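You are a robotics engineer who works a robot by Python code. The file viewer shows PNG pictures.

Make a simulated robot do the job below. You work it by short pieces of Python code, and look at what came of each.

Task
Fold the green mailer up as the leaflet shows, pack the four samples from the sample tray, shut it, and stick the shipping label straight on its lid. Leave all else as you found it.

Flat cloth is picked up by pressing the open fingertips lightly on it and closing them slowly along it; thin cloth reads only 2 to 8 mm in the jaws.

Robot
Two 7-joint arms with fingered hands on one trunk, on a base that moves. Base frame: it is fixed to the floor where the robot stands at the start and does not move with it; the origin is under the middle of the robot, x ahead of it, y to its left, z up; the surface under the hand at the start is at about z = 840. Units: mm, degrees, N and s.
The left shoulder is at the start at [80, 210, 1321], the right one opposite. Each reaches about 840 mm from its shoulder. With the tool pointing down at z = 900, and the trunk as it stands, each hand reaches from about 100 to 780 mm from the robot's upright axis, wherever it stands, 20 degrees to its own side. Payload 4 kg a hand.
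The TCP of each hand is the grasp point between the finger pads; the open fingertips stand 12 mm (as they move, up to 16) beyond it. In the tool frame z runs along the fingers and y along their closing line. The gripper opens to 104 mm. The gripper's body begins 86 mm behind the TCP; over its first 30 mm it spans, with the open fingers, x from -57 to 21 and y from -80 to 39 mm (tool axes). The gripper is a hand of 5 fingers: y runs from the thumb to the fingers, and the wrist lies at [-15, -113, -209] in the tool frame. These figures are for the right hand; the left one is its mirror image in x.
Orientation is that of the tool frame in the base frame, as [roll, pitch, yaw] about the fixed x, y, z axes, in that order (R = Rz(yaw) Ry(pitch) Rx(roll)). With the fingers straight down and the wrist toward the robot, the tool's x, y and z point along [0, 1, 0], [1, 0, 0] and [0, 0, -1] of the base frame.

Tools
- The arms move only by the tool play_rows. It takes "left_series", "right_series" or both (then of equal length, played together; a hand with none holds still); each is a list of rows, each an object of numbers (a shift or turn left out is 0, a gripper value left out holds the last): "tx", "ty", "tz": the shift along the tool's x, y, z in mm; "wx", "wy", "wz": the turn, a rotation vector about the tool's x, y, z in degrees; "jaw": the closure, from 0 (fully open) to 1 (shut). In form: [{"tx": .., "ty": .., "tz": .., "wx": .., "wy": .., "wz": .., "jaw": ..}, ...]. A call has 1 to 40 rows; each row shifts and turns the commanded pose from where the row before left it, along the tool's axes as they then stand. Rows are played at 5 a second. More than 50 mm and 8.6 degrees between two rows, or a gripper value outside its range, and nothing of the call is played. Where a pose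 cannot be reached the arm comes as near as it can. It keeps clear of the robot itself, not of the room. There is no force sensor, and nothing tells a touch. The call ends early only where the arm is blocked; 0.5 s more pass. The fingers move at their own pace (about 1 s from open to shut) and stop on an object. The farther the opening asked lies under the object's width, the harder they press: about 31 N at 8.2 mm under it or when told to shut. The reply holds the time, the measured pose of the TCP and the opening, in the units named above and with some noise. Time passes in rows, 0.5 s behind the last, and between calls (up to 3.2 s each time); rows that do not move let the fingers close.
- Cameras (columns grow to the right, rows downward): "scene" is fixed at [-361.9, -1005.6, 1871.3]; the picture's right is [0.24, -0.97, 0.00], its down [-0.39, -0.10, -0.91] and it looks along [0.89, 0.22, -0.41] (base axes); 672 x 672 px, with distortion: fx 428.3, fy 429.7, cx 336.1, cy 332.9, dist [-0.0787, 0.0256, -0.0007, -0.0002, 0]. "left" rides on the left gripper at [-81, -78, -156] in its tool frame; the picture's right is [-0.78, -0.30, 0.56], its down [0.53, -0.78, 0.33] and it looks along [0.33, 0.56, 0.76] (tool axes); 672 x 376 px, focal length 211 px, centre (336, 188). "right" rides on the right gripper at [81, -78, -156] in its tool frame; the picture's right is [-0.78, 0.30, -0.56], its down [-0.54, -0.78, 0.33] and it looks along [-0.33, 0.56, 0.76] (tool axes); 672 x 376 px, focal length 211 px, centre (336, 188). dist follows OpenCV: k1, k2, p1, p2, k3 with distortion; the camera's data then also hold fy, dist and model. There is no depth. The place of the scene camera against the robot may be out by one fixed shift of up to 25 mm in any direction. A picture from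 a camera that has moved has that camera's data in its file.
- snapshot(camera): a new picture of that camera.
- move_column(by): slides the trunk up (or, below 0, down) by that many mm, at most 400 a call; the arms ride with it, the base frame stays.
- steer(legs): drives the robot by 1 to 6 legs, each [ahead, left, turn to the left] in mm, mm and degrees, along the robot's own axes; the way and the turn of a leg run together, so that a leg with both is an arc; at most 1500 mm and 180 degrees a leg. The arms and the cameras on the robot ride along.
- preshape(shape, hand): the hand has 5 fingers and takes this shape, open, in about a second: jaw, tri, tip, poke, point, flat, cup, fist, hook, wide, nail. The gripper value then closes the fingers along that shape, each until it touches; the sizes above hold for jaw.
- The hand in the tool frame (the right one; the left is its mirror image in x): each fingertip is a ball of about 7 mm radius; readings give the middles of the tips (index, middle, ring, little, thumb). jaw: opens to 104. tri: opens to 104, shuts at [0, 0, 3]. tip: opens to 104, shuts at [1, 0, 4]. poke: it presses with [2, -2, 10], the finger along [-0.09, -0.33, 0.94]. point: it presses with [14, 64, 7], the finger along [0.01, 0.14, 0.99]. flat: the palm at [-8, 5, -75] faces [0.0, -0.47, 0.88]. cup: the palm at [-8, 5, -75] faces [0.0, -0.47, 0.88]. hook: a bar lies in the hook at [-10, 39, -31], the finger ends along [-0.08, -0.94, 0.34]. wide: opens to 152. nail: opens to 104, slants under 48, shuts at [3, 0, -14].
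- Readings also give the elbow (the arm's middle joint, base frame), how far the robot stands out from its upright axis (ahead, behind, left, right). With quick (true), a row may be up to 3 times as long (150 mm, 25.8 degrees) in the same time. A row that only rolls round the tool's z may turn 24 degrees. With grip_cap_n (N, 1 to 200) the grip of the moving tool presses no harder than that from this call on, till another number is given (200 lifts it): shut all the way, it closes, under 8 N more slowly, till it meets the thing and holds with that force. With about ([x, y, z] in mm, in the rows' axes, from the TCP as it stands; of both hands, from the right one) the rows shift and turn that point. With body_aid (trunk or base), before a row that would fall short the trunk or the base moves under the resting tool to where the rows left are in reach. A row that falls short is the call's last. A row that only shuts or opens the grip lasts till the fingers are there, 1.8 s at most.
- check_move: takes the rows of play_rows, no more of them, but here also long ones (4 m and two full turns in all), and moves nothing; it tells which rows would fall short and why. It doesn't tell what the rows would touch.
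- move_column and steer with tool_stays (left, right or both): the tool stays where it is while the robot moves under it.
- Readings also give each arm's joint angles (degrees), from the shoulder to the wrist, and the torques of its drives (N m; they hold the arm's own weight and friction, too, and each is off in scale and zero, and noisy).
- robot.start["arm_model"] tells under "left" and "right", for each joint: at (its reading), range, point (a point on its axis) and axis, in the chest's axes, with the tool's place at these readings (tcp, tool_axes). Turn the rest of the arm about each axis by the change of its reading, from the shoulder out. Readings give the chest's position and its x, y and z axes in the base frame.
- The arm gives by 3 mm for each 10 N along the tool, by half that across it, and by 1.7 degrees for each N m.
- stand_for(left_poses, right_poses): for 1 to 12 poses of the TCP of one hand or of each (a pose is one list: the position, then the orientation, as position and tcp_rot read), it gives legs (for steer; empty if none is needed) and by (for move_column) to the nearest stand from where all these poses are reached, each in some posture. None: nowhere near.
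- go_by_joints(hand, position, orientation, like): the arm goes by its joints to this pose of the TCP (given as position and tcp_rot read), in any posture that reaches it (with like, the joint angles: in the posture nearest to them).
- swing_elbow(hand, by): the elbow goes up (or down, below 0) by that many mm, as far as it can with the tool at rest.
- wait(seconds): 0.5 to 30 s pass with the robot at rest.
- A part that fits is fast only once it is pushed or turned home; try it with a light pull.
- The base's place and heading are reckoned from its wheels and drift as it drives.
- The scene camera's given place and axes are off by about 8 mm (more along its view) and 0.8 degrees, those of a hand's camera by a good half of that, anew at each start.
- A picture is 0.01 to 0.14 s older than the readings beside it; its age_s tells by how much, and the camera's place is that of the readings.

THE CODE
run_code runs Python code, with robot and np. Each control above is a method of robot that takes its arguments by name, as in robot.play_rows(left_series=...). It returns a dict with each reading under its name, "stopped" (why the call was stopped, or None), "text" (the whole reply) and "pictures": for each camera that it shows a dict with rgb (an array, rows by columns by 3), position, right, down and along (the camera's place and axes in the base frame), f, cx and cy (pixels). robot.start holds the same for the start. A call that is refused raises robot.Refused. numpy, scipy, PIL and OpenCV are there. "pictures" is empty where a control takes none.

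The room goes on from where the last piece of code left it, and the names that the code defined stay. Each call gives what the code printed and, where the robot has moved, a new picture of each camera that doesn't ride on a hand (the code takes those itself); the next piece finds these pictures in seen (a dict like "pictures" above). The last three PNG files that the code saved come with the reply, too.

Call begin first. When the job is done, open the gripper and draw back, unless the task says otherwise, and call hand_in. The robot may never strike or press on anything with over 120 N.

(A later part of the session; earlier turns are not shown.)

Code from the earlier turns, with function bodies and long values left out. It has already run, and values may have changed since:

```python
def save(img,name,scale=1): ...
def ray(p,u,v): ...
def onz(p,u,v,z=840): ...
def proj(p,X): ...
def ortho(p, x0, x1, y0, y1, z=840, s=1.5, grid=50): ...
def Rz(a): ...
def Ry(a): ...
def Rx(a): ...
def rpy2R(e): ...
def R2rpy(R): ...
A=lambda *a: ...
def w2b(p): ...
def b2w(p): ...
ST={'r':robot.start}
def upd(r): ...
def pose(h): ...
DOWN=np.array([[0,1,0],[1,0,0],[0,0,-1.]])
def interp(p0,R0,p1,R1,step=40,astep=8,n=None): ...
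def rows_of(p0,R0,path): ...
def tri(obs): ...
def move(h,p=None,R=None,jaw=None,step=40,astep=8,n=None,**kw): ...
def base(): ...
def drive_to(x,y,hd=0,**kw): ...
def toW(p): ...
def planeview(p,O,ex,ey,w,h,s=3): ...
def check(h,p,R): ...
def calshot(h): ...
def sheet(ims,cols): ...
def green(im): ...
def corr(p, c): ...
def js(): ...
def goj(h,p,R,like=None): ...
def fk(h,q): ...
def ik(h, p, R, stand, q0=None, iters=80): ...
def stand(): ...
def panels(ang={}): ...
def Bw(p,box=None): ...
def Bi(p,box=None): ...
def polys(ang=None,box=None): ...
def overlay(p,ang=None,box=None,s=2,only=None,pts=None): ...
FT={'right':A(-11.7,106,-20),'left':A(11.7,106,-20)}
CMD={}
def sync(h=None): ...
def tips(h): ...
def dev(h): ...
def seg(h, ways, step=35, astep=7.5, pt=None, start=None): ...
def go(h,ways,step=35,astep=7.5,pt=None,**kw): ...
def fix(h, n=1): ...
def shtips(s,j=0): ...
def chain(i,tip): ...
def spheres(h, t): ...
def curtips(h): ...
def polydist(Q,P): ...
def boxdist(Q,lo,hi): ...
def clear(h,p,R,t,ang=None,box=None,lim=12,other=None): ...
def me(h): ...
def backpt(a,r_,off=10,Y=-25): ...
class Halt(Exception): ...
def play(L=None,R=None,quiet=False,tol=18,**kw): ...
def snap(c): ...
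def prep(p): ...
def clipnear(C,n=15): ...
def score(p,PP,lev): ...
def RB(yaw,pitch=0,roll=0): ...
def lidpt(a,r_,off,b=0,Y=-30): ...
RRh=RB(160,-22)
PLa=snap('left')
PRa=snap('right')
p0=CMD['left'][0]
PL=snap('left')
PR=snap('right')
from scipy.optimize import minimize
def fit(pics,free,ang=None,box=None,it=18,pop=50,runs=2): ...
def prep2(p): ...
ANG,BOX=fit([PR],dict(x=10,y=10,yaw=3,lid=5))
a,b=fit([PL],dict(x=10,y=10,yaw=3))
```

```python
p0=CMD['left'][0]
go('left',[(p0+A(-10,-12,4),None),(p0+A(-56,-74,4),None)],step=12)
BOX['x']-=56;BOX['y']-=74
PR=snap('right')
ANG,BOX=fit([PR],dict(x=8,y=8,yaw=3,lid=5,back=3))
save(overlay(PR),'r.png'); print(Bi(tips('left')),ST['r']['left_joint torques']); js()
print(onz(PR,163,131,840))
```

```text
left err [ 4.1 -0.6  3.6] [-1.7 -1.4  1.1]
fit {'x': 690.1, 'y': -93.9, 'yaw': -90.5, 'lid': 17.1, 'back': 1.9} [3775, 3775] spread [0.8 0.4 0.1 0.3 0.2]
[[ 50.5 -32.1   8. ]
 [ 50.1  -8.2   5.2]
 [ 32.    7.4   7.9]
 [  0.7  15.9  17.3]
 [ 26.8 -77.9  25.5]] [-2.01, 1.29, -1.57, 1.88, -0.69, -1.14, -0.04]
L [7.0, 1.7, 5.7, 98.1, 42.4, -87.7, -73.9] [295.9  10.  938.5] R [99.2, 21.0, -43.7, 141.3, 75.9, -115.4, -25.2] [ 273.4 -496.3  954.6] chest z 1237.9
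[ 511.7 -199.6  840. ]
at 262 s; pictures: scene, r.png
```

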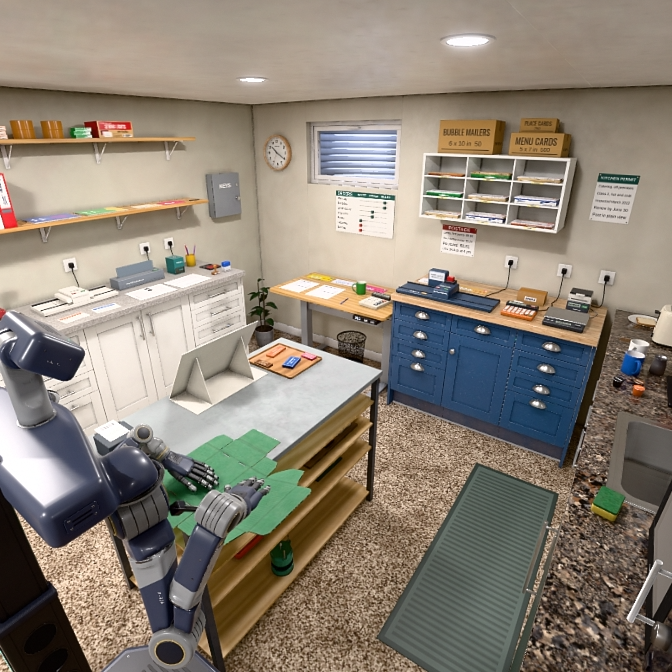

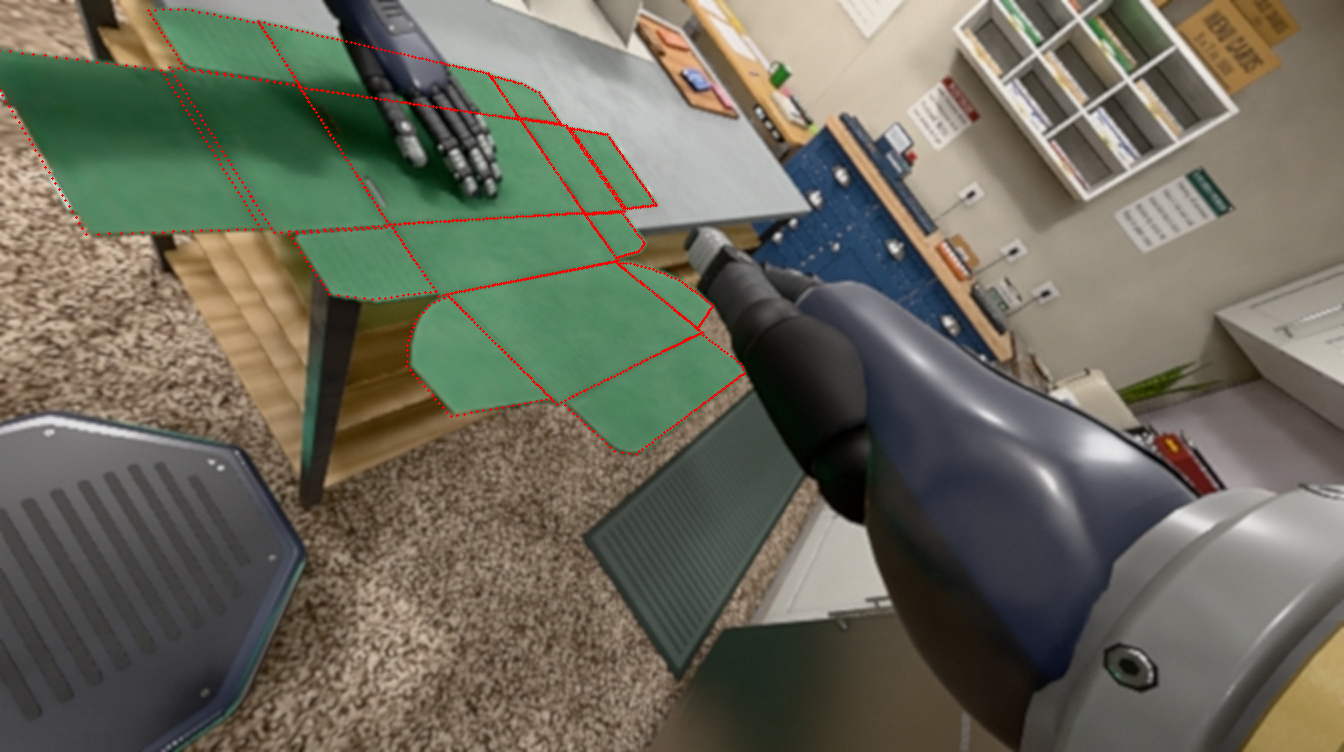

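```python
RLh=RB(22,-8)
p0=CMD['left'][0]
go('left',[(p0+A(0,0,22),None)],step=12); go('left',[(Bw([22,-5,20]),RLh),(Bw([22,-5,-3]),RLh)],pt=FT['left'],step=12)
print(Bi(tips('left')),ST['r']['left_joint torques'])
R0_=RB(150,-42);R1_=RB(165,-40);R2_=RB(165,-20);R3_=RB(165,0)
ways=[(Bw([230,-290,120]),RB(130,-30)),(Bw([200,-270,-45]),R0_),(Bw([140,-25,-45]),R1_),(backpt(0,58,25),R1_)]
arc=[(0,9,R1_),(15,9,R1_),(30,9,RB(165,-33)),(45,9,RB(165,-26)),(60,9,R2_),(75,9,R2_),(90,9,R2_),(105,9,RB(165,-10)),(120,9,R3_),(135,9,R3_)]
def dry(h,ways,pt,t,angs=None,other=True,lim=12):
    q=ST['r'][h+'_joint angles']; oh='left' if h=='right' else 'right'
    for i,w in enumerate(ways):
        p=w[0]-w[1]@pt; q,e,m,el=ik(h,p,w[1],stand(),q)
        an=dict(ANG); an.update(angs[i] if angs else {})
        print(i,angs[i] if angs else '',clear(h,p,w[1],t,an,other=me(oh) if other else None,lim=lim),'ik',round(e),round(m),'elb',el.round())
dry('right',ways,FT['right'],shtips('flat'))
dry('right',[(backpt(a,60,o),R) for a,o,R in arc],FT['right'],shtips('flat'),[dict(back=a,lid=10) for a,o,R in arc])
for a in(110,120,130,140): print(a,clear('left',*me('left'),dict(back=a,lid=10)))
```

```text
left err [ 2.8 -2.3 -0.9] [-0.1  0.   0.3]
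  left err [ 1.6 -1.4  3.3] [-1.1 -0.7  0.2]
[[ 23.  -29.    7.2]
 [ 26.2  -4.4   7. ]
 [  7.5  12.9   8.1]
 [-24.9  23.4  12.9]
 [ -6.5 -72.2  20.9]] [-1.06, 3.51, -0.72, 2.47, -0.47, 0.0, 0.08]
0  {} ik 0 4 elb [  90. -234. 1110.]
1  {} ik 0 23 elb [ 117. -396. 1000.]
2  {} ik 0 28 elb [ 339. -425.  941.]
3  {} ik 0 30 elb [ 325. -430.  939.]
0 {'back': 0, 'lid': 10} {'back': ('middle1', -4), 'lid': ('index0', -5)} ik 0 30 elb [ 318. -433.  939.]
1 {'back': 15, 'lid': 10} {'back': ('middle1', 0), 'lid': ('middle1', 1)} ik 0 28 elb [ 314. -427.  938.]
2 {'back': 30, 'lid': 10} {'back': ('middle2', 1), 'lid': ('middle1', 3)} ik 0 27 elb [ 304. -419.  938.]
3 {'back': 45, 'lid': 10} {'back': ('middle2', 1), 'lid': ('middle1', 5)} ik 0 27 elb [ 301. -417.  938.]
4 {'back': 60, 'lid': 10} {'back': ('middle2', 1), 'lid': ('middle1', 7)} ik 0 26 elb [ 303. -420.  938.]
5 {'back': 75, 'lid': 10} {'back': ('middle2', 1), 'lid': ('middle1', 10)} ik 0 28 elb [ 303. -421.  938.]
6 {'back': 90, 'lid': 10} {'back': ('middle2', 1)} ik 0 30 elb [ 302. -421.  938.]
7 {'back': 105, 'lid': 10} {'back': ('middle2', 1)} ik 0 29 elb [ 324. -444.  941.]
8 {'back': 120, 'lid': 10} {'back': ('middle2', 1)} ik 0 36 elb [ 385. -527.  976.]
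9 {'back': 135, 'lid': 10} {'back': ('middle2', 1), 'OTHER': ('middle2', 9)} ik 0 40 elb [ 394. -532.  981.]
110 {'base': ('middle2', -1), 'TABLE': ('middle2', 1)}
120 {'base': ('middle2', -1), 'TABLE': ('middle2', 1)}
130 {'base': ('middle2', -1), 'TABLE': ('middle2', 1)}
140 {'base': ('middle2', -1), 'lid': ('wrist', 12), 'tuck': ('wrist', -14), 'TABLE': ('middle2', 1)}
at 265 s; pictures: scene
```

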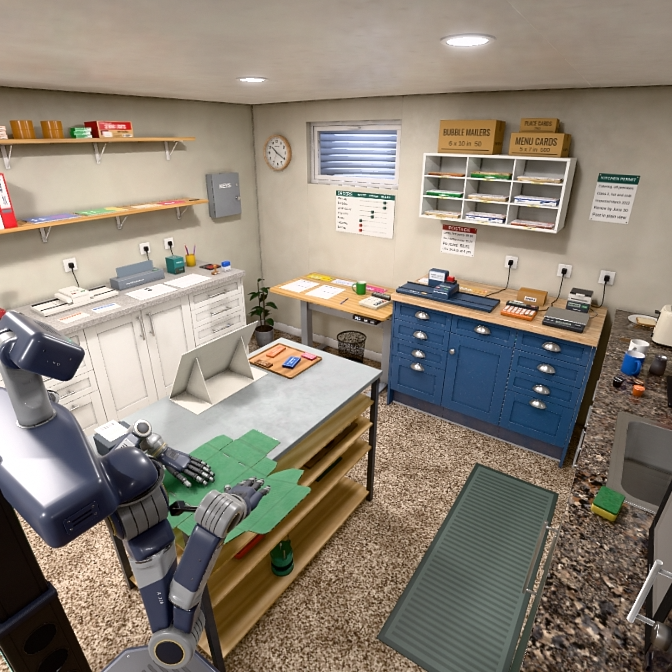

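```python
R0_=RB(150,-40);R1_=RB(165,-50)
ways=[(Bw([390,-40,180]),RB(140,-20)),(Bw([390,-40,15]),R0_),(Bw([250,-25,-30]),RB(160,-48)),(backpt(0,60,28),R1_)]
dry('right',ways,FT['right'],shtips('flat'))
go('right',ways,pt=FT['right']); js()
arc=[(0,12,R1_),(15,9,RB(165,-44)),(30,9,RB(165,-35)),(45,9,RB(165,-26)),(60,9,R2_),(75,9,R2_),(90,9,R2_),(100,9,RB(165,-12))]
go('right',[(backpt(a,60,o),R) for a,o,R in arc],pt=FT['right'],step=10,astep=4)
PRa=snap('right');PLa=snap('left'); print(ST['r']['left_joint torques'],Bi(tips('right')))
a,b=fit([PRa],dict(back=5,lid=12),dict(back=100,lid=15))
save(overlay(PRa,a),'ra.png');save(overlay(PLa,a),'la.png')
```

```text
0  {} ik 0 0 elb [ 318. -500.  952.]
1  {} ik 0 9 elb [ 334. -505.  956.]
2  {} ik 0 17 elb [ 367. -476.  953.]
3  {} ik 0 25 elb [ 360. -432.  945.]
  right err [ 2.5  3.  -3.1] [-0.2 -0.   0. ]
L [11.2, 6.8, 8.9, 90.4, 46.1, -93.7, -84.2] [319.5  13.1 936.4] R [40.4, 18.0, -42.6, 34.4, 107.4, -83.6, -131.1] [ 355.5 -470.9  948.4] chest z 1237.6
  right err [ 0.5  0.6 -1.1] [ 0.5  0.1 -0.1]
[-0.89, 2.37, -0.84, 1.98, -1.64, -0.32, 0.11] [[ 80.2 -50.8  58.6]
 [ 70.2 -25.3  69.9]
 [ 88.5  -5.8  61.6]
 [119.5   7.5  66.8]
 [112.9 -89.1  76.3]]
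fit {'back': 99.5, 'lid': 28.3} [5054, 5054] spread [0.  0.3]
at 273 s; pictures: scene, ra.png, la.png
```

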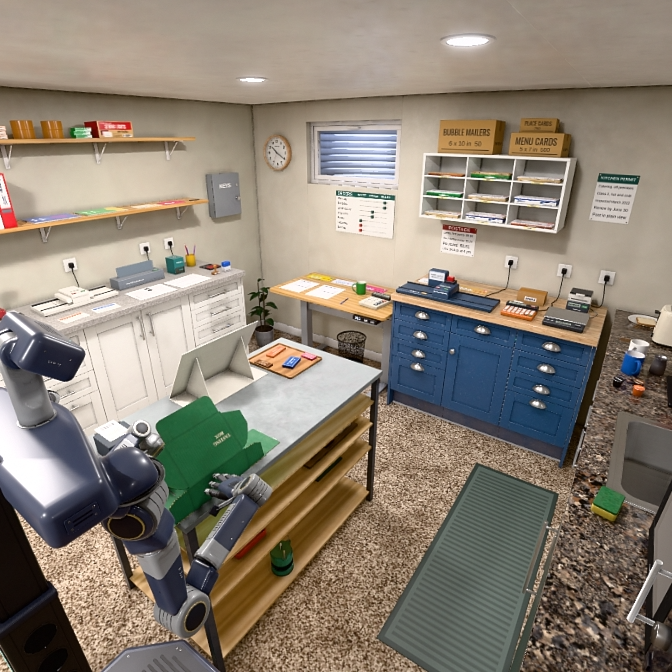

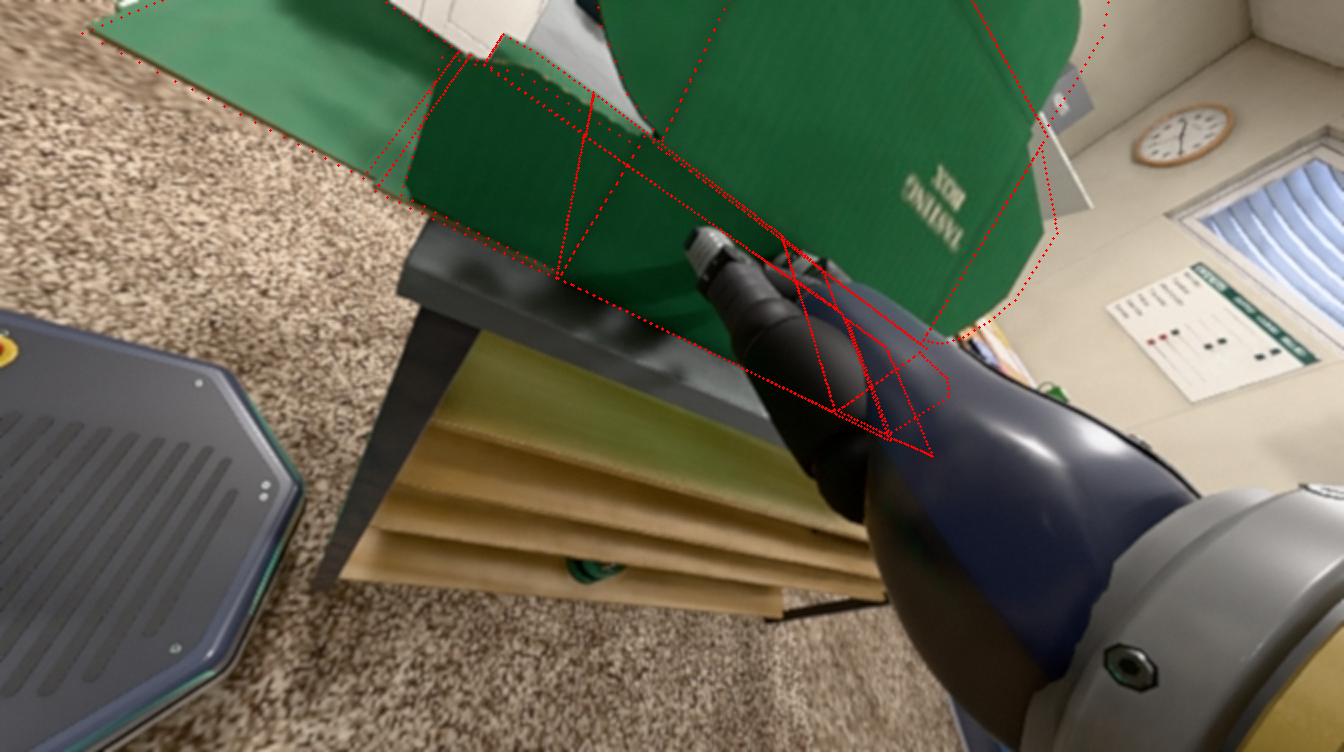

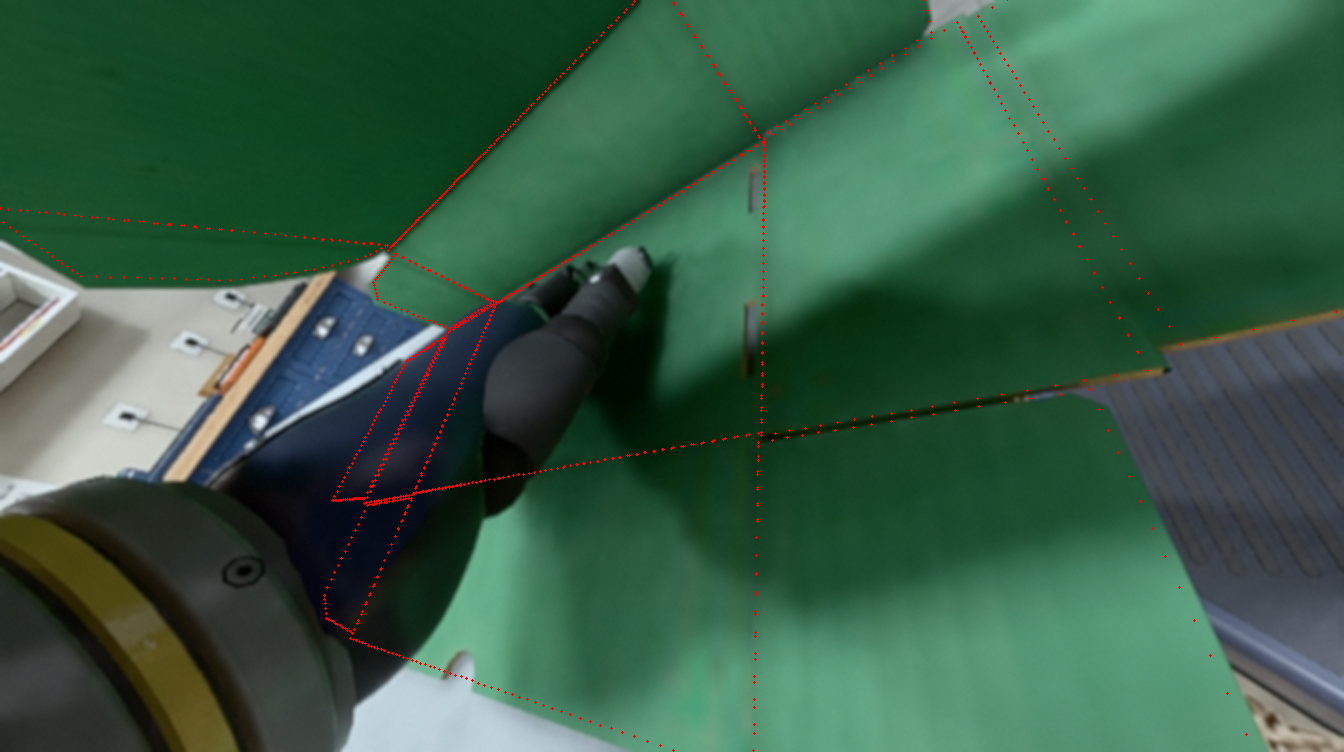

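```python
ANG=a
go('right',[(backpt(a_,58,9),RB(165,-15)) for a_ in(90,75,60)]+[(Bw([170,-25,45]),RB(165,-20))],pt=FT['right'],step=10,astep=4)
upd(robot.wait(seconds=1))
PR=snap('right');PL=snap('left')
ANG,BOX=fit([PR,PL],dict(back=12,lid=10,x=2,y=2,yaw=1),dict(back=70,lid=25))
save(overlay(PR),'r.png')
```

```text
right err [ 1.3  1.3 -0.8] [0.  0.1 0.1]
fit {'back': 61.2, 'lid': 27.8, 'x': 688.2, 'y': -89.2, 'yaw': -89.5} [19868, 19867] spread [0.8 1.4 0.3 0.3 0.1]
at 277 s; pictures: scene, r.png
```

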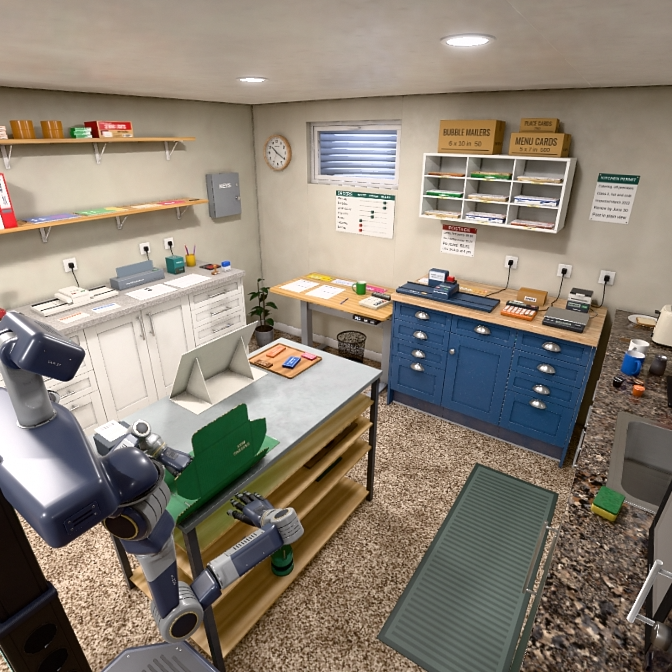

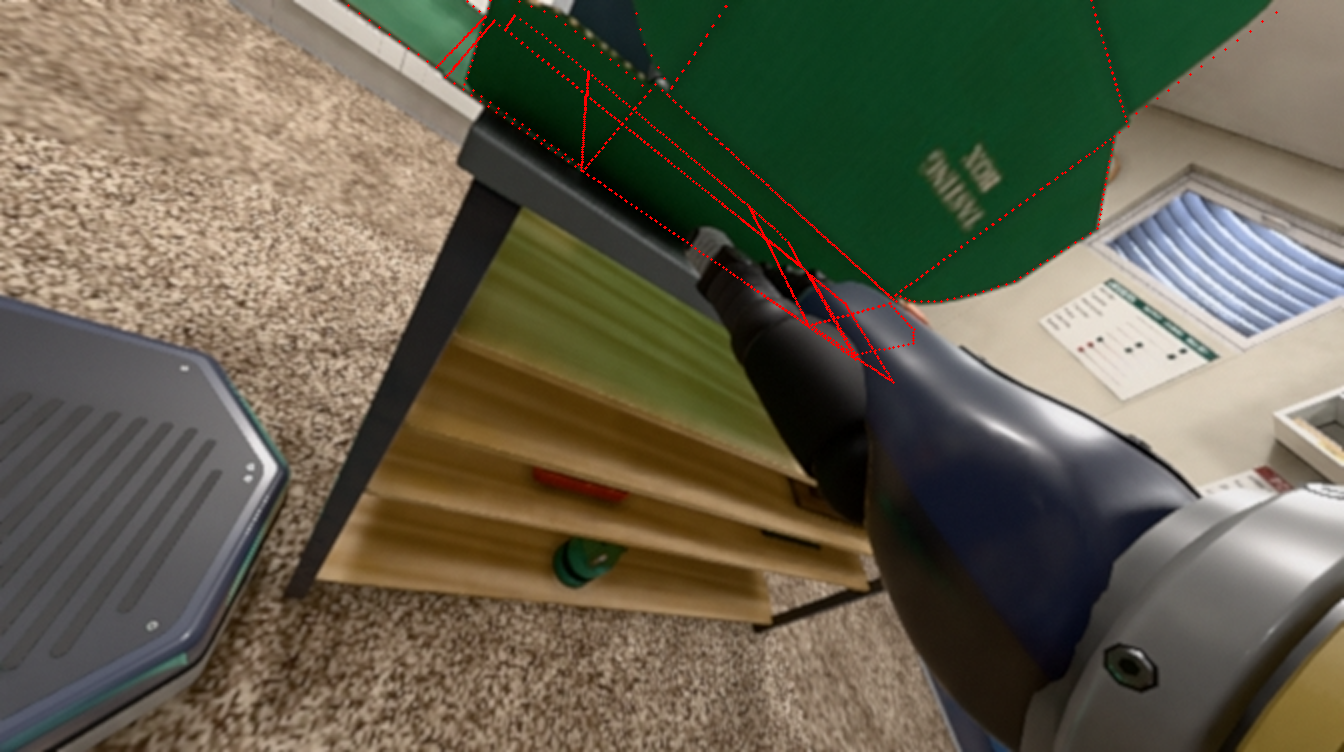

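```python
print(ST['r']['right_fingertips']); upd(robot.preshape(shape='flat',hand='right')); print(ST['r']['right_fingertips'])
arc=[(55,10,-20),(70,9,-20),(90,9,-15),(105,9,-8),(120,9,0),(128,9,3),(136,9,5)]
go('right',[(backpt(a_,54,o),RB(170,p_)) for a_,o,p_ in arc],pt=FT['right'],step=10,astep=4)
upd(robot.wait(seconds=1))
PRa=snap('right'); print(ST['r']['left_joint torques'],Bi(tips('right')))
a,b=fit([PRa],dict(back=5,lid=12,tuck=10),dict(back=135,lid=5))
save(overlay(PRa,a),'ra.png')
go('right',[(backpt(a_,54,9),RB(170,p_)) for a_,p_ in[(120,0),(105,-8),(90,-15),(70,-15)]]+[(Bw([190,-25,70]),RB(165,-20))],pt=FT['right'],step=10,astep=4)
upd(robot.wait(seconds=1))
PR=snap('right');PL=snap('left')
ANG,BOX=fit([PR,PL],dict(back=10,lid=12,x=2,y=2,yaw=1),dict(back=88,lid=15))
save(overlay(PR),'r.png')
```

```text
[[12.4, 93.8, -20.8], [-10.5, 105.9, -18.9], [-33.2, 98.1, -23.1], [-54.3, 72.9, -33.2], [40.9, 57.0, -47.0]]
[[12.4, 93.8, -20.8], [-10.5, 105.9, -18.9], [-33.2, 98.1, -23.1], [-54.3, 72.9, -33.2], [40.9, 57.0, -47.0]]
  right err [ 1.8 -0.6 -0.1] [ 0.6 -0.1 -0.4]
[-1.43, 2.68, -1.25, 1.84, -1.18, -0.33, 0.07] [[ 51.  -48.9  48.4]
 [ 41.  -23.6  49. ]
 [ 54.8  -3.3  50.4]
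 [ 82.6  13.1  62.2]
 [ 80.3 -83.2  77.1]]
fit {'back': 131.2, 'lid': 3.1, 'tuck': 0.0} [5604, 5604] spread [0.1 1.  0.1]
  right err [-1.   0.7 -2.3] [ 0.4 -0.2  0.2]
fit {'back': 100.5, 'lid': 29.0, 'x': 687.6, 'y': -87.0, 'yaw': -88.8} [20414, 20412] spread [1.4 2.5 0.4 0.6 0.1]
at 288 s; pictures: scene, ra.png, r.png
```

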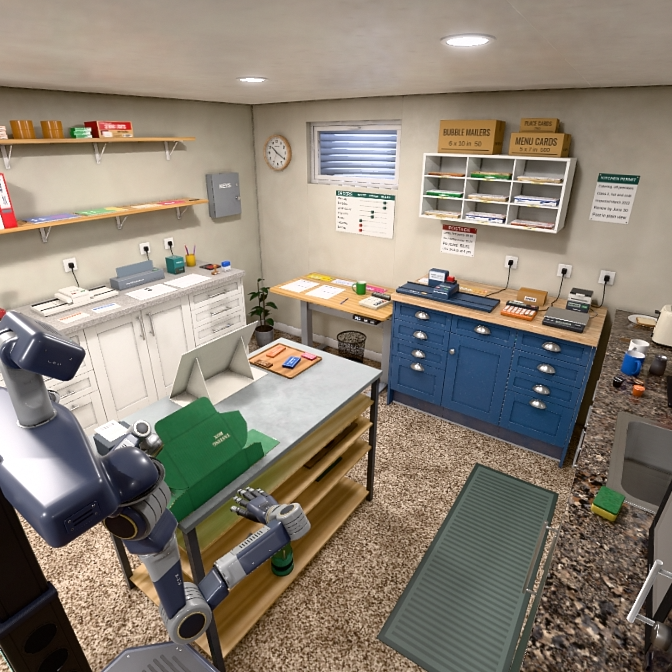

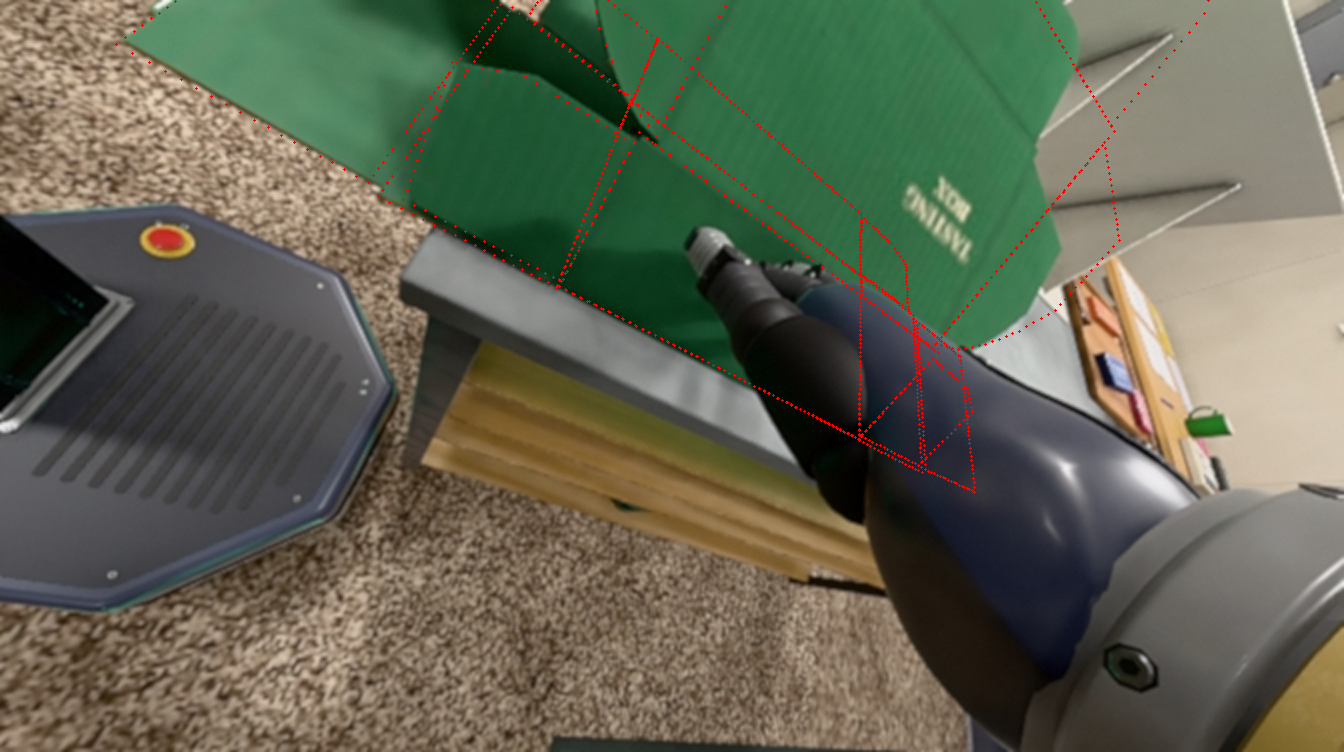

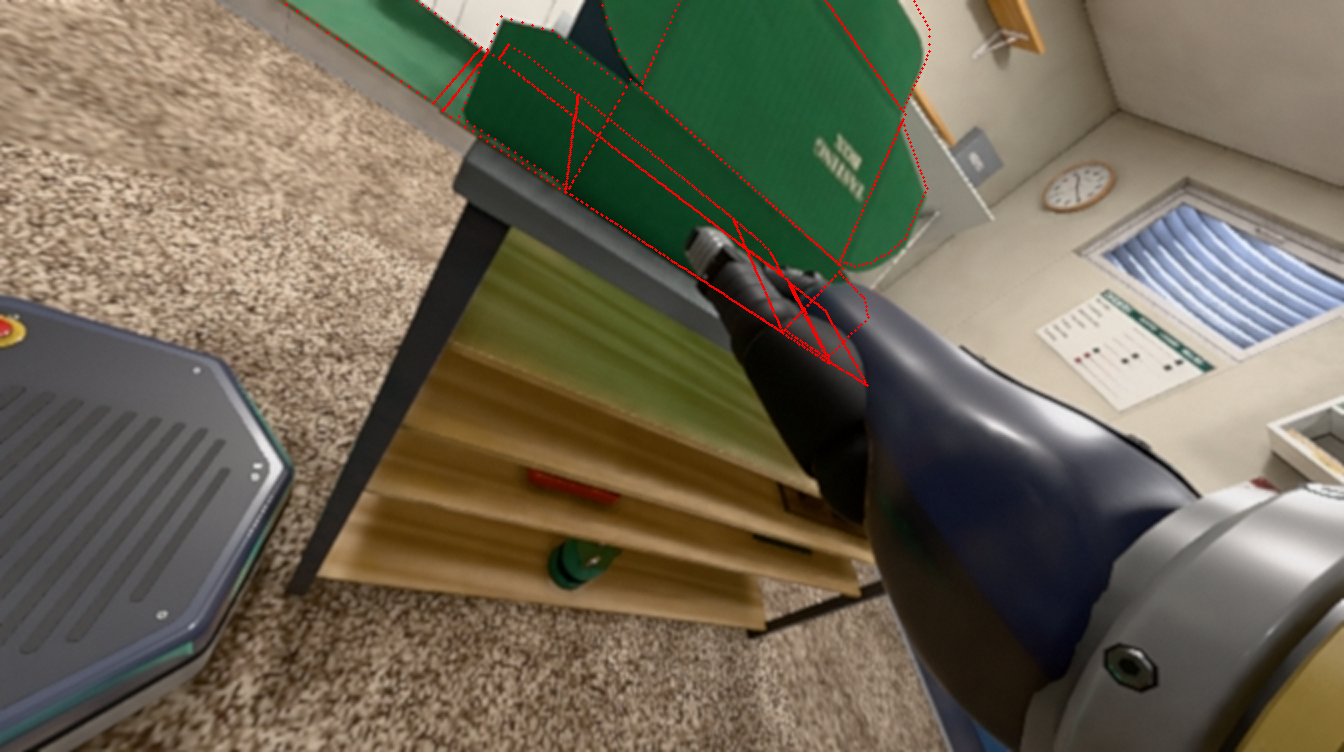

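```python
arc=[(80,12,-18),(98,9,-12),(110,9,-5),(120,9,0),(127,9,3),(133,9,5)]
go('right',[(backpt(a_,50,o,Y=-15),RB(172,p_)) for a_,o,p_ in arc],pt=FT['right'],step=10,astep=4)
print(Bi(tips('right')))
Rl2=RB(20,-20)
ways=[(Bw([10,-5,22]),RLh),(Bw([-25,-5,45]),RB(20,-15)),(Bw([-55,-5,100]),Rl2),(Bw([-40,-5,145]),Rl2),(Bw([-8,-5,170]),Rl2)]
dry('left',ways,FT['left'],shtips('flat'),[dict(back=129,lid=l) for l in(15,20,15,-5,-25)])
go('left',ways,pt=FT['left'],step=12)
PRa=snap('right');PLa=snap('left')
a,b=fit([PRa,PLa],dict(back=5,lid=10,x=5,y=5,yaw=3),dict(back=128,lid=-22))
save(overlay(PRa,a,b),'ra.png');save(overlay(PLa,a,b),'la.png')
```

```text
right err [ 0.9 -1.2  0.1] [ 0.8 -0.3 -0.3]
[[ 59.7 -38.7  46. ]
 [ 54.  -13.4  40.3]
 [ 61.2   6.4  48.1]
 [ 88.2  23.5  59.5]
 [ 89.3 -72.7  74.7]]
0 {'back': 129, 'lid': 15} {} ik 0 19 elb [320.  43. 940.]
1 {'back': 129, 'lid': 20} {} ik 0 17 elb [323.  65. 944.]
2 {'back': 129, 'lid': 15} {'lid': ('index0', 6)} ik 0 14 elb [325. 105. 954.]
3 {'back': 129, 'lid': -5} {'lid': ('middle2', 1), 'tuck': ('index0', 12)} ik 0 17 elb [324. 131. 964.]
4 {'back': 129, 'lid': -25} {'lid': ('middle2', -1)} ik 0 20 elb [327. 139. 968.]
  left err [ 0.1 -3.9  0. ] [0.1 0.  0. ]
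fit {'back': 90.7, 'lid': 19.8, 'x': 689.7, 'y': -52.4, 'yaw': -95.2} [18286, 18274] spread [0.9 1.2 0.1 0.6 0. ]
at 297 s; pictures: scene, ra.png, la.png
```

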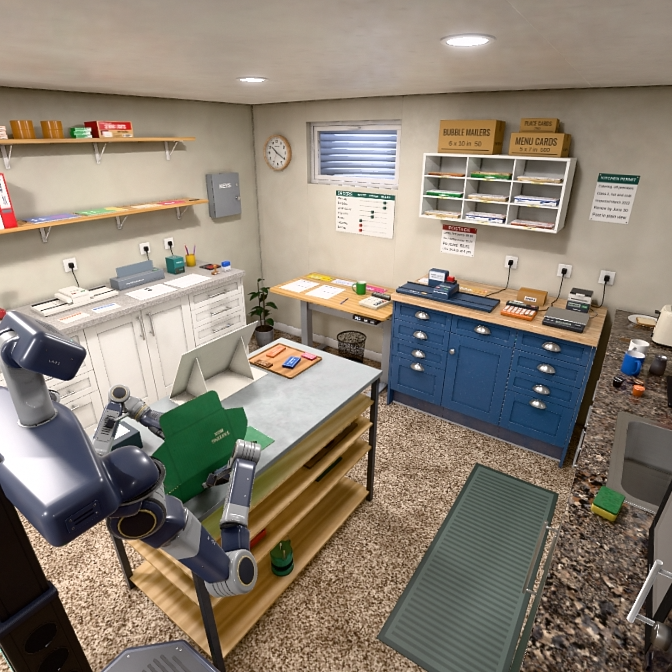

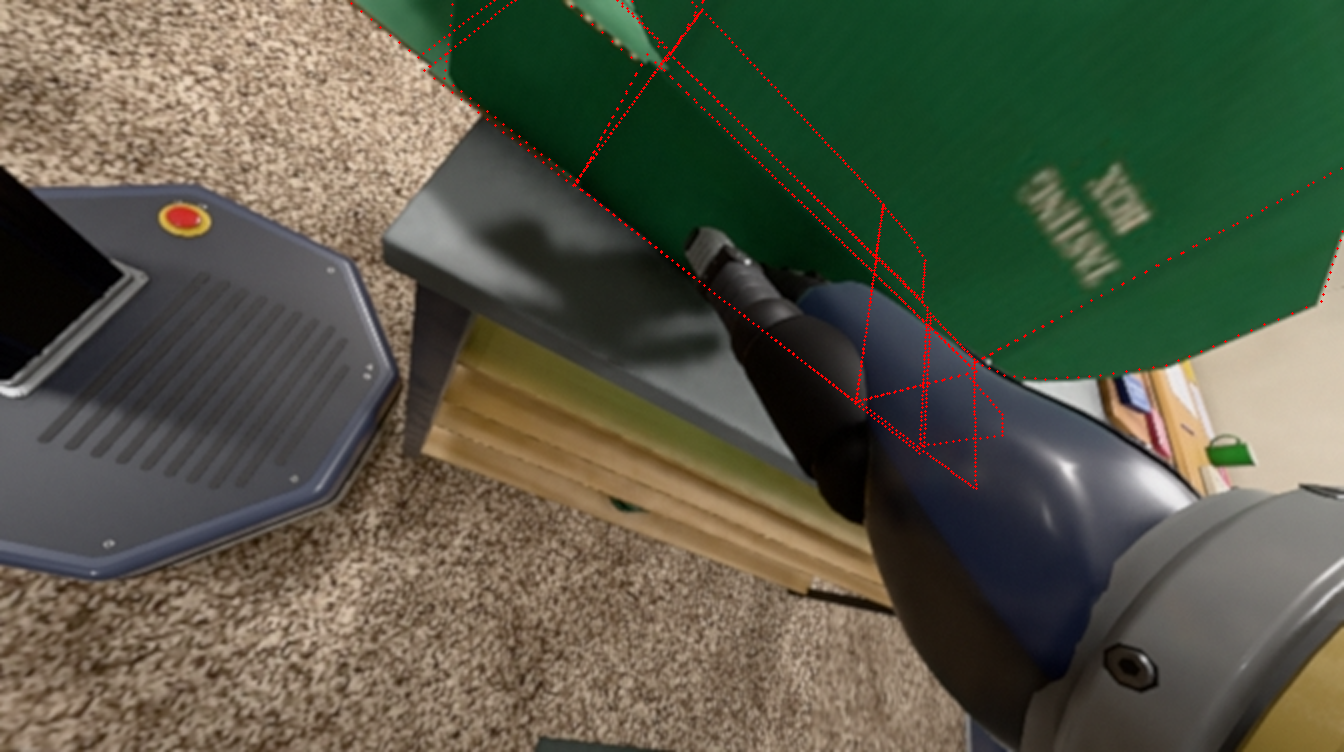

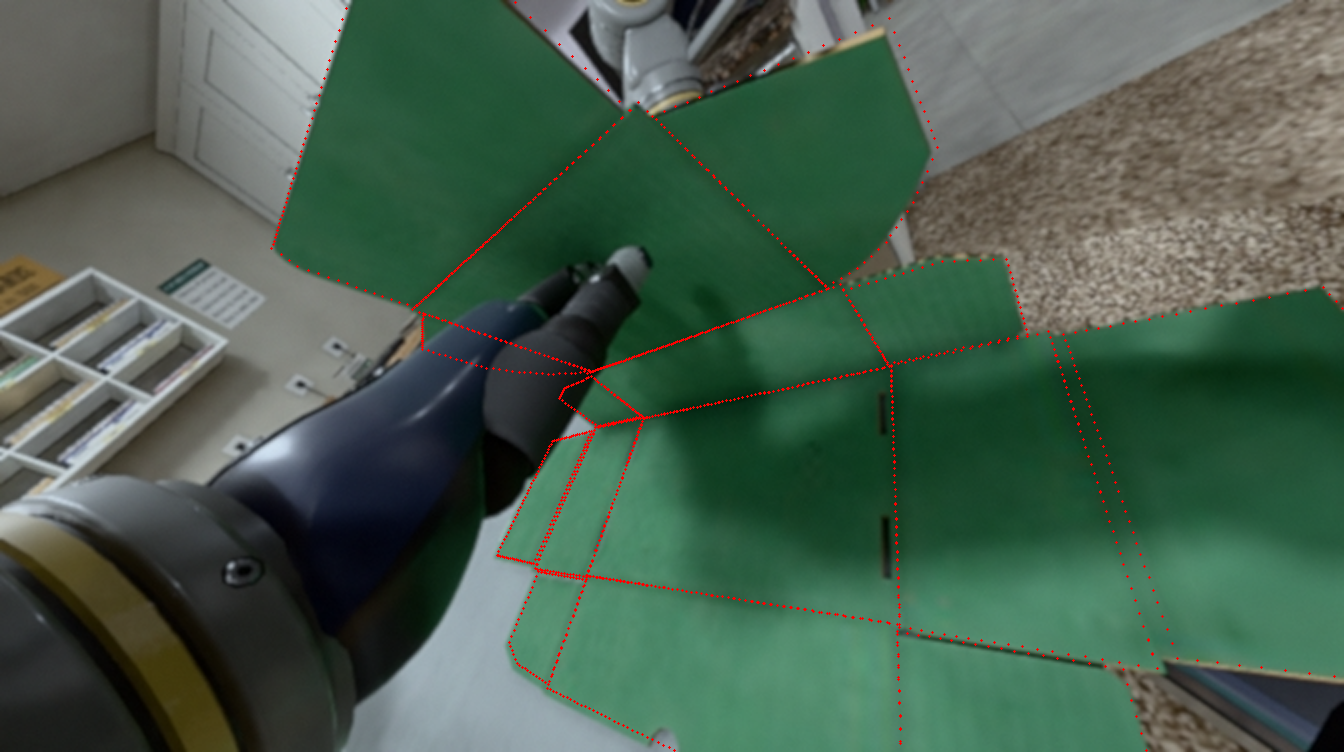

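```python
ANG,BOX=a,b
go('left',[(Bw([-70,-5,110]),RB(20,-15))],pt=FT['left'],step=15)
go('right',[(Bw([180,-20,90]),RB(165,-10))],pt=FT['right'],step=15)
upd(robot.move_column(by=130,tool_stays='both')); sync(); js()
PR=snap('right');PL=snap('left')
ANG,BOX=fit([PR,PL],dict(back=6,lid=8,x=4,y=4,yaw=2),dict(back=93,lid=27))
ways=[(Bw([15,0,30]),RB(15,-8)),(Bw([20,0,7]),RB(15,-5)),(Bw([22,0,7]),RB(15,15)),(Bw([24,0,7]),RB(15,38))]
dry('left',ways,FT['left'],shtips('flat'),[{},{},dict(back=130,lid=-10),dict(back=130,lid=-30)])
dry('right',[(backpt(a_,52,9,Y=-10),RB(172,p_)) for a_,p_ in[(90,-10),(133,5)]],FT['right'],shtips('flat'),[{},dict(back=130,lid=-35)])
```

```text
left err [ 0.7 -1.2 -0.2] [-0.1  0.4 -0.1]
  right err [-0.6  1.5 -1. ] [-0.1  0.   0.2]
L [48.0, 26.5, -16.3, 58.2, 56.4, -101.3, -106.9] [ 376.2  100.3 1090.1] R [69.6, -3.2, -54.9, 89.8, 44.5, -84.6, -87.9] [ 278.  -385.1 1067. ] chest z 1367.7
fit {'back': 89.5, 'lid': 27.7, 'x': 689.0, 'y': -47.2, 'yaw': -94.1} [11271, 11270] spread [0.2 0.  0.4 0.3 0.1]
0 {} {} ik 0 33 elb [ 359.  110. 1090.]
1 {} {'base': ('middle2', -1), 'TABLE': ('middle2', 1)} ik 0 37 elb [ 360.  108. 1089.]
2 {'back': 130, 'lid': -10} {'base': ('middle2', -1), 'back': ('index0', 12), 'lid': ('index0', 12), 'tuck': ('wrist', 8), 'TABLE': ('middle2', 1)} ik 0 34 elb [ 360.  110. 1090.]
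3 {'back': 130, 'lid': -30} {'base': ('middle2', -1), 'back': ('index0', -8), 'lid': ('index0', -8), 'tuck': ('wrist', -23), 'dustR': ('cam', 12), 'TABLE': ('middle2', 1)} ik 0 27 elb [ 427.  147. 1132.]
0 {} {'back': ('middle2', 1)} ik 0 49 elb [ 332. -443. 1071.]
1 {'back': 130, 'lid': -35} {'back': ('middle2', -2)} ik 0 48 elb [ 382. -452. 1082.]
at 304 s; pictures: scene
```

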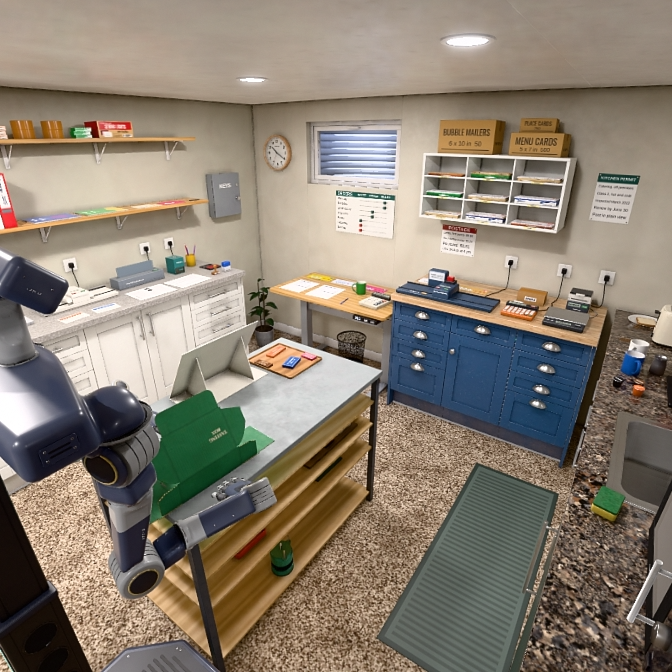

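```python
for X,pit in[(0,45),(8,42),(8,38),(0,50)]:
    R=RB(3,pit); p=Bw([X,0,7])-R@FT['left']
    best=None
    for l in range(0,-70,-2):
        c=clear('left',p,R,shtips('flat'),dict(back=130,lid=l),lim=50)
        P,r_,N=spheres('left',shtips('flat')); Q=Bi(P@R.T+p); F,S=panels(dict(back=130,lid=l)); loc=(Q-F['lid'][1])@F['lid'][0]
        m=(loc[:,0]>0)&(loc[:,0]<222); d=(loc[m,2]-r_[m])
        if d.min()>0: best=(l,np.array(N)[m][d.argmin()],loc[m][d.argmin(),0].round(),c.get('back')); break
    q,e,mg,el=ik('left',p,R,stand(),ST['r']['left_joint angles']); print(X,pit,best,round(e),round(mg),q)
```

```text
0 45 (-38, np.str_('wrist'), np.float64(221.0), ('index0', 13)) 0 22 [ 34.6  37.6 -68.9  73.2  27.6 -92.7 -62.5]
8 42 (-38, np.str_('wrist'), np.float64(220.0), ('index0', 8)) 0 24 [ 36.3  38.2 -70.8  73.2  31.4 -90.5 -62.7]
8 38 (-32, np.str_('wrist'), np.float64(218.0), ('index0', 11)) 0 27 [ 39.5  38.4 -71.8  72.9  35.4 -87.9 -65.3]
0 50 (-46, np.str_('wrist'), np.float64(222.0), ('index0', 9)) 0 19 [ 28.8  35.8 -64.1  72.6  20.5 -96.5 -61.5]
at 304 s; pictures: none, as the robot has not moved
```

```python
go('left',[(Bw([0,0,30]),RB(5,-5))],pt=FT['left']); fix('left')
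go('left',[(Bw([0,0,-3]),RB(5,-5))],pt=FT['left'],step=10); print(ST['r']['left_joint torques'])
arc=[(75,14,-12),(90,9,-10),(110,9,-5),(120,9,0),(127,9,3),(134,9,5)]
go('right',[(backpt(a_,52,o,Y=-10),RB(175,p_)) for a_,o,p_ in arc],pt=FT['right'],step=12,astep=4)
go('left',[(Bw([x_,0,z_]),RB(4,p_)) for x_,z_,p_ in[(2,-1,10),(3.5,1,25),(5,2,35),(6,2.5,43)]],pt=FT['left'],astep=4)
print(ST['r']['left_joint torques'],Bi(tips('left'))[:3],Bi(tips('right'))[:3])
PRa=snap('right');PLa=snap('left')
a,b=fit([PRa,PLa],dict(back=6,lid=12,tuck=8,x=4,y=4,yaw=2),dict(back=128,lid=-28))
save(overlay(PRa,a,b),'ra.png');save(overlay(PLa,a,b),'la.png')
```

```text
left err [ 2.  -0.   1.6] [-0.1 -0.   0.2]
  left fixed (array([ 0.5, -0.4,  0.1]), array([-0.1, -0. ,  0.2]))
  left err [-0.4  0.6  3.1] [-1.4 -0.4  0.4]
[-1.07, 8.84, 0.1, 2.78, -0.26, 0.22, 0.1]
  right err [ 2.  -0.5  1. ] [ 0.7 -0.1 -0.6]
  left err [ 0.9 -1.6  4.2] [-1.6 -0.8  0.1]
[-1.5, 5.57, -0.33, 2.02, 0.13, 0.06, 0.18] [[  6.4 -20.6  18.9]
 [  4.9   0.6   7.2]
 [  4.3  22.7  18.6]] [[ 59.8 -30.7  47.9]
 [ 49.6  -9.3  49.1]
 [ 59.3  13.6  49.9]]
fit {'back': 133.7, 'lid': -43.7, 'tuck': -0.0, 'x': 689.4, 'y': -45.8, 'yaw': -94.9} [19955, 19951] spread [0.4 1.7 2.5 0.4 0.5 0.1]
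at 315 s; pictures: scene, ra.png, la.png
```

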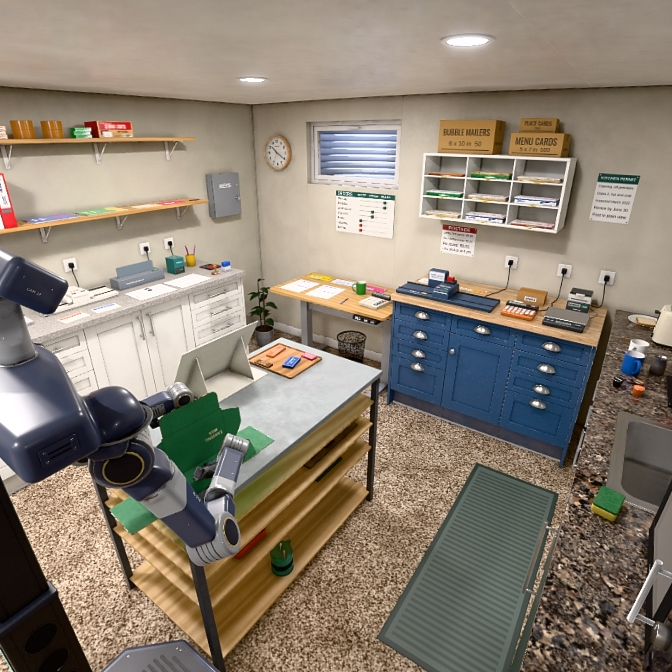

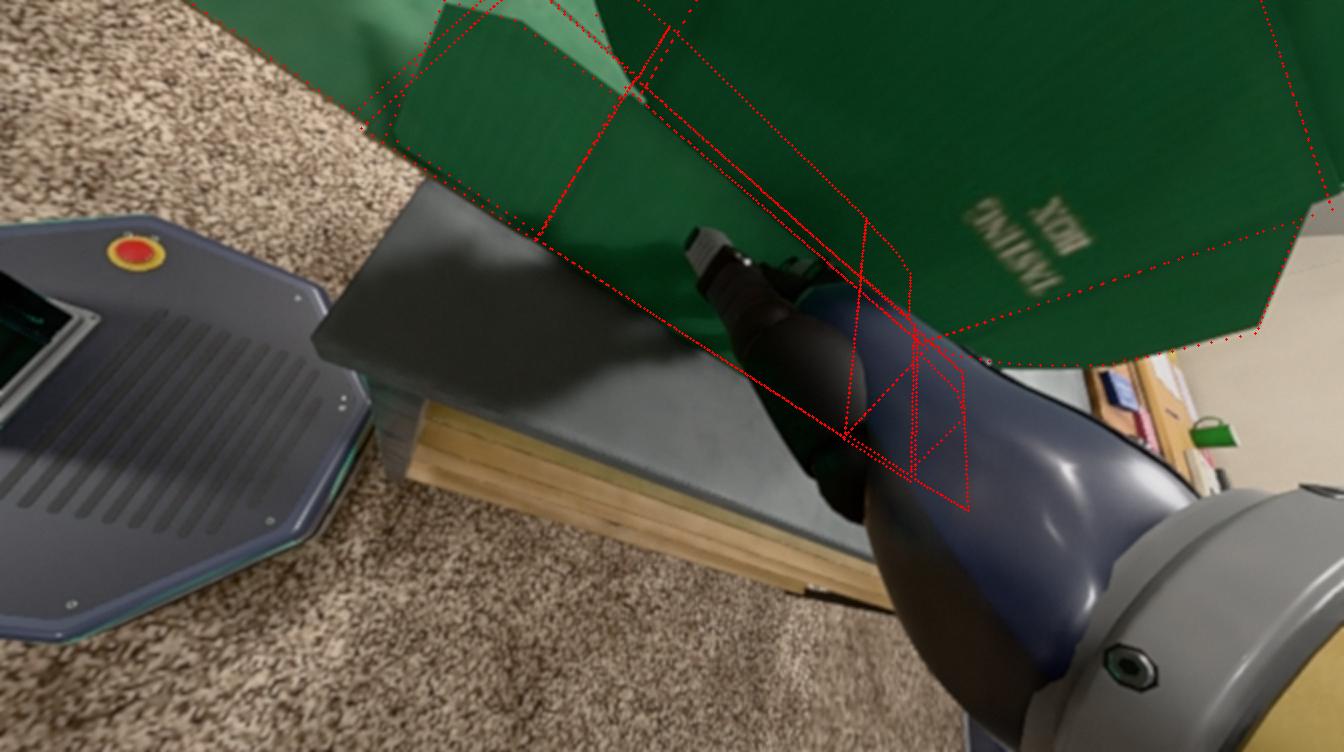

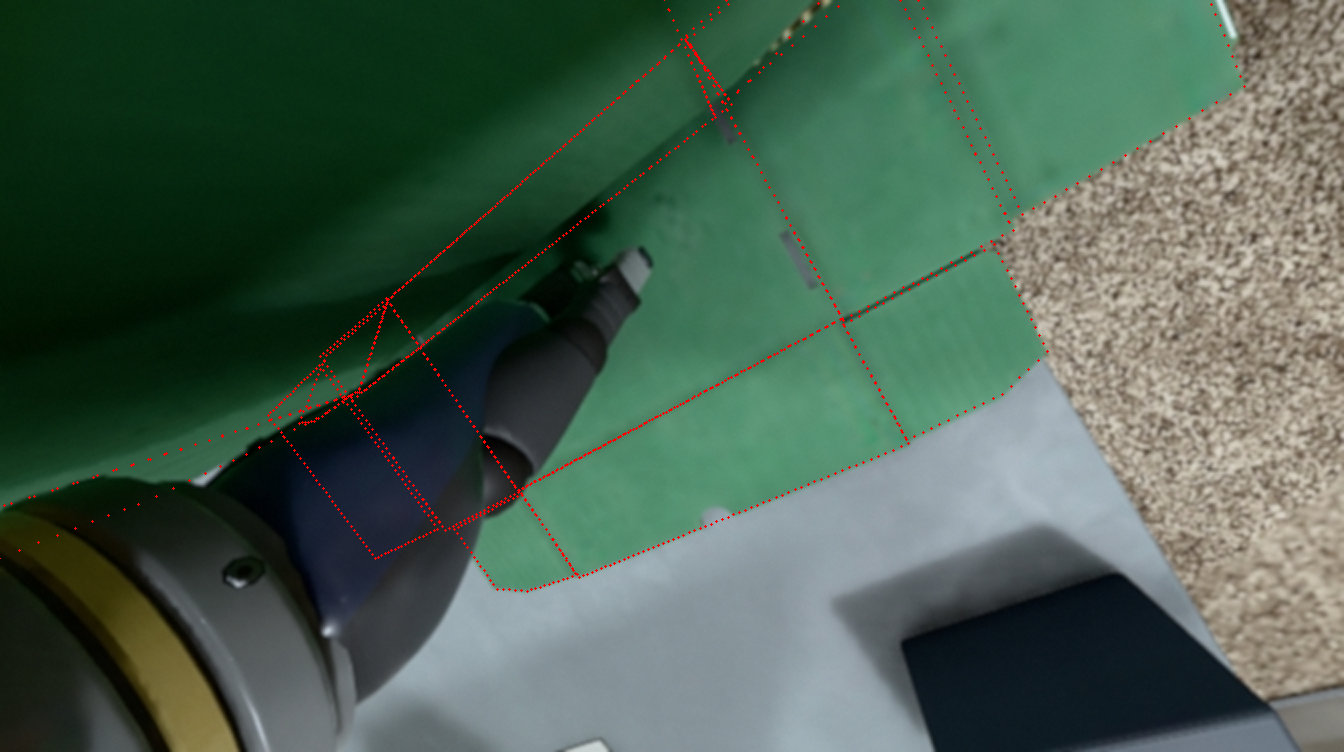

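```python
go('left',[(Bw([x_,0,z_]),RB(4,p_)) for x_,z_,p_ in[(5,2,35),(3.5,1,25),(2,-1,10),(0,-2,-5)]],pt=FT['left'],astep=5)
go('right',[(backpt(a_,52,9,Y=-10),RB(172,p_)) for a_,p_ in[(120,0),(105,-5),(90,-10),(70,-15)]]+[(Bw([220,-25,60]),RB(165,-20))],pt=FT['right'],step=10,astep=4)
upd(robot.wait(seconds=1))
PR=snap('right');PL=snap('left')
ANG,BOX=fit([PR,PL],dict(back=8,lid=12,tuck=4,x=2,y=2,yaw=1),dict(back=85,lid=-18))
save(overlay(PR),'r.png')
```

```text
left err [ 0.1 -2.   3.6] [-1.1 -0.4  0.2]
  right err [ 2.4 -1.  -0.4] [ 0.2 -0.2 -0.2]
fit {'back': 104.4, 'lid': 3.7, 'tuck': -0.9, 'x': 690.0, 'y': -41.6, 'yaw': -93.7} [14805, 14803] spread [0.3 0.4 2.1 0.3 0.3 0.1]
at 324 s; pictures: scene, r.png
```

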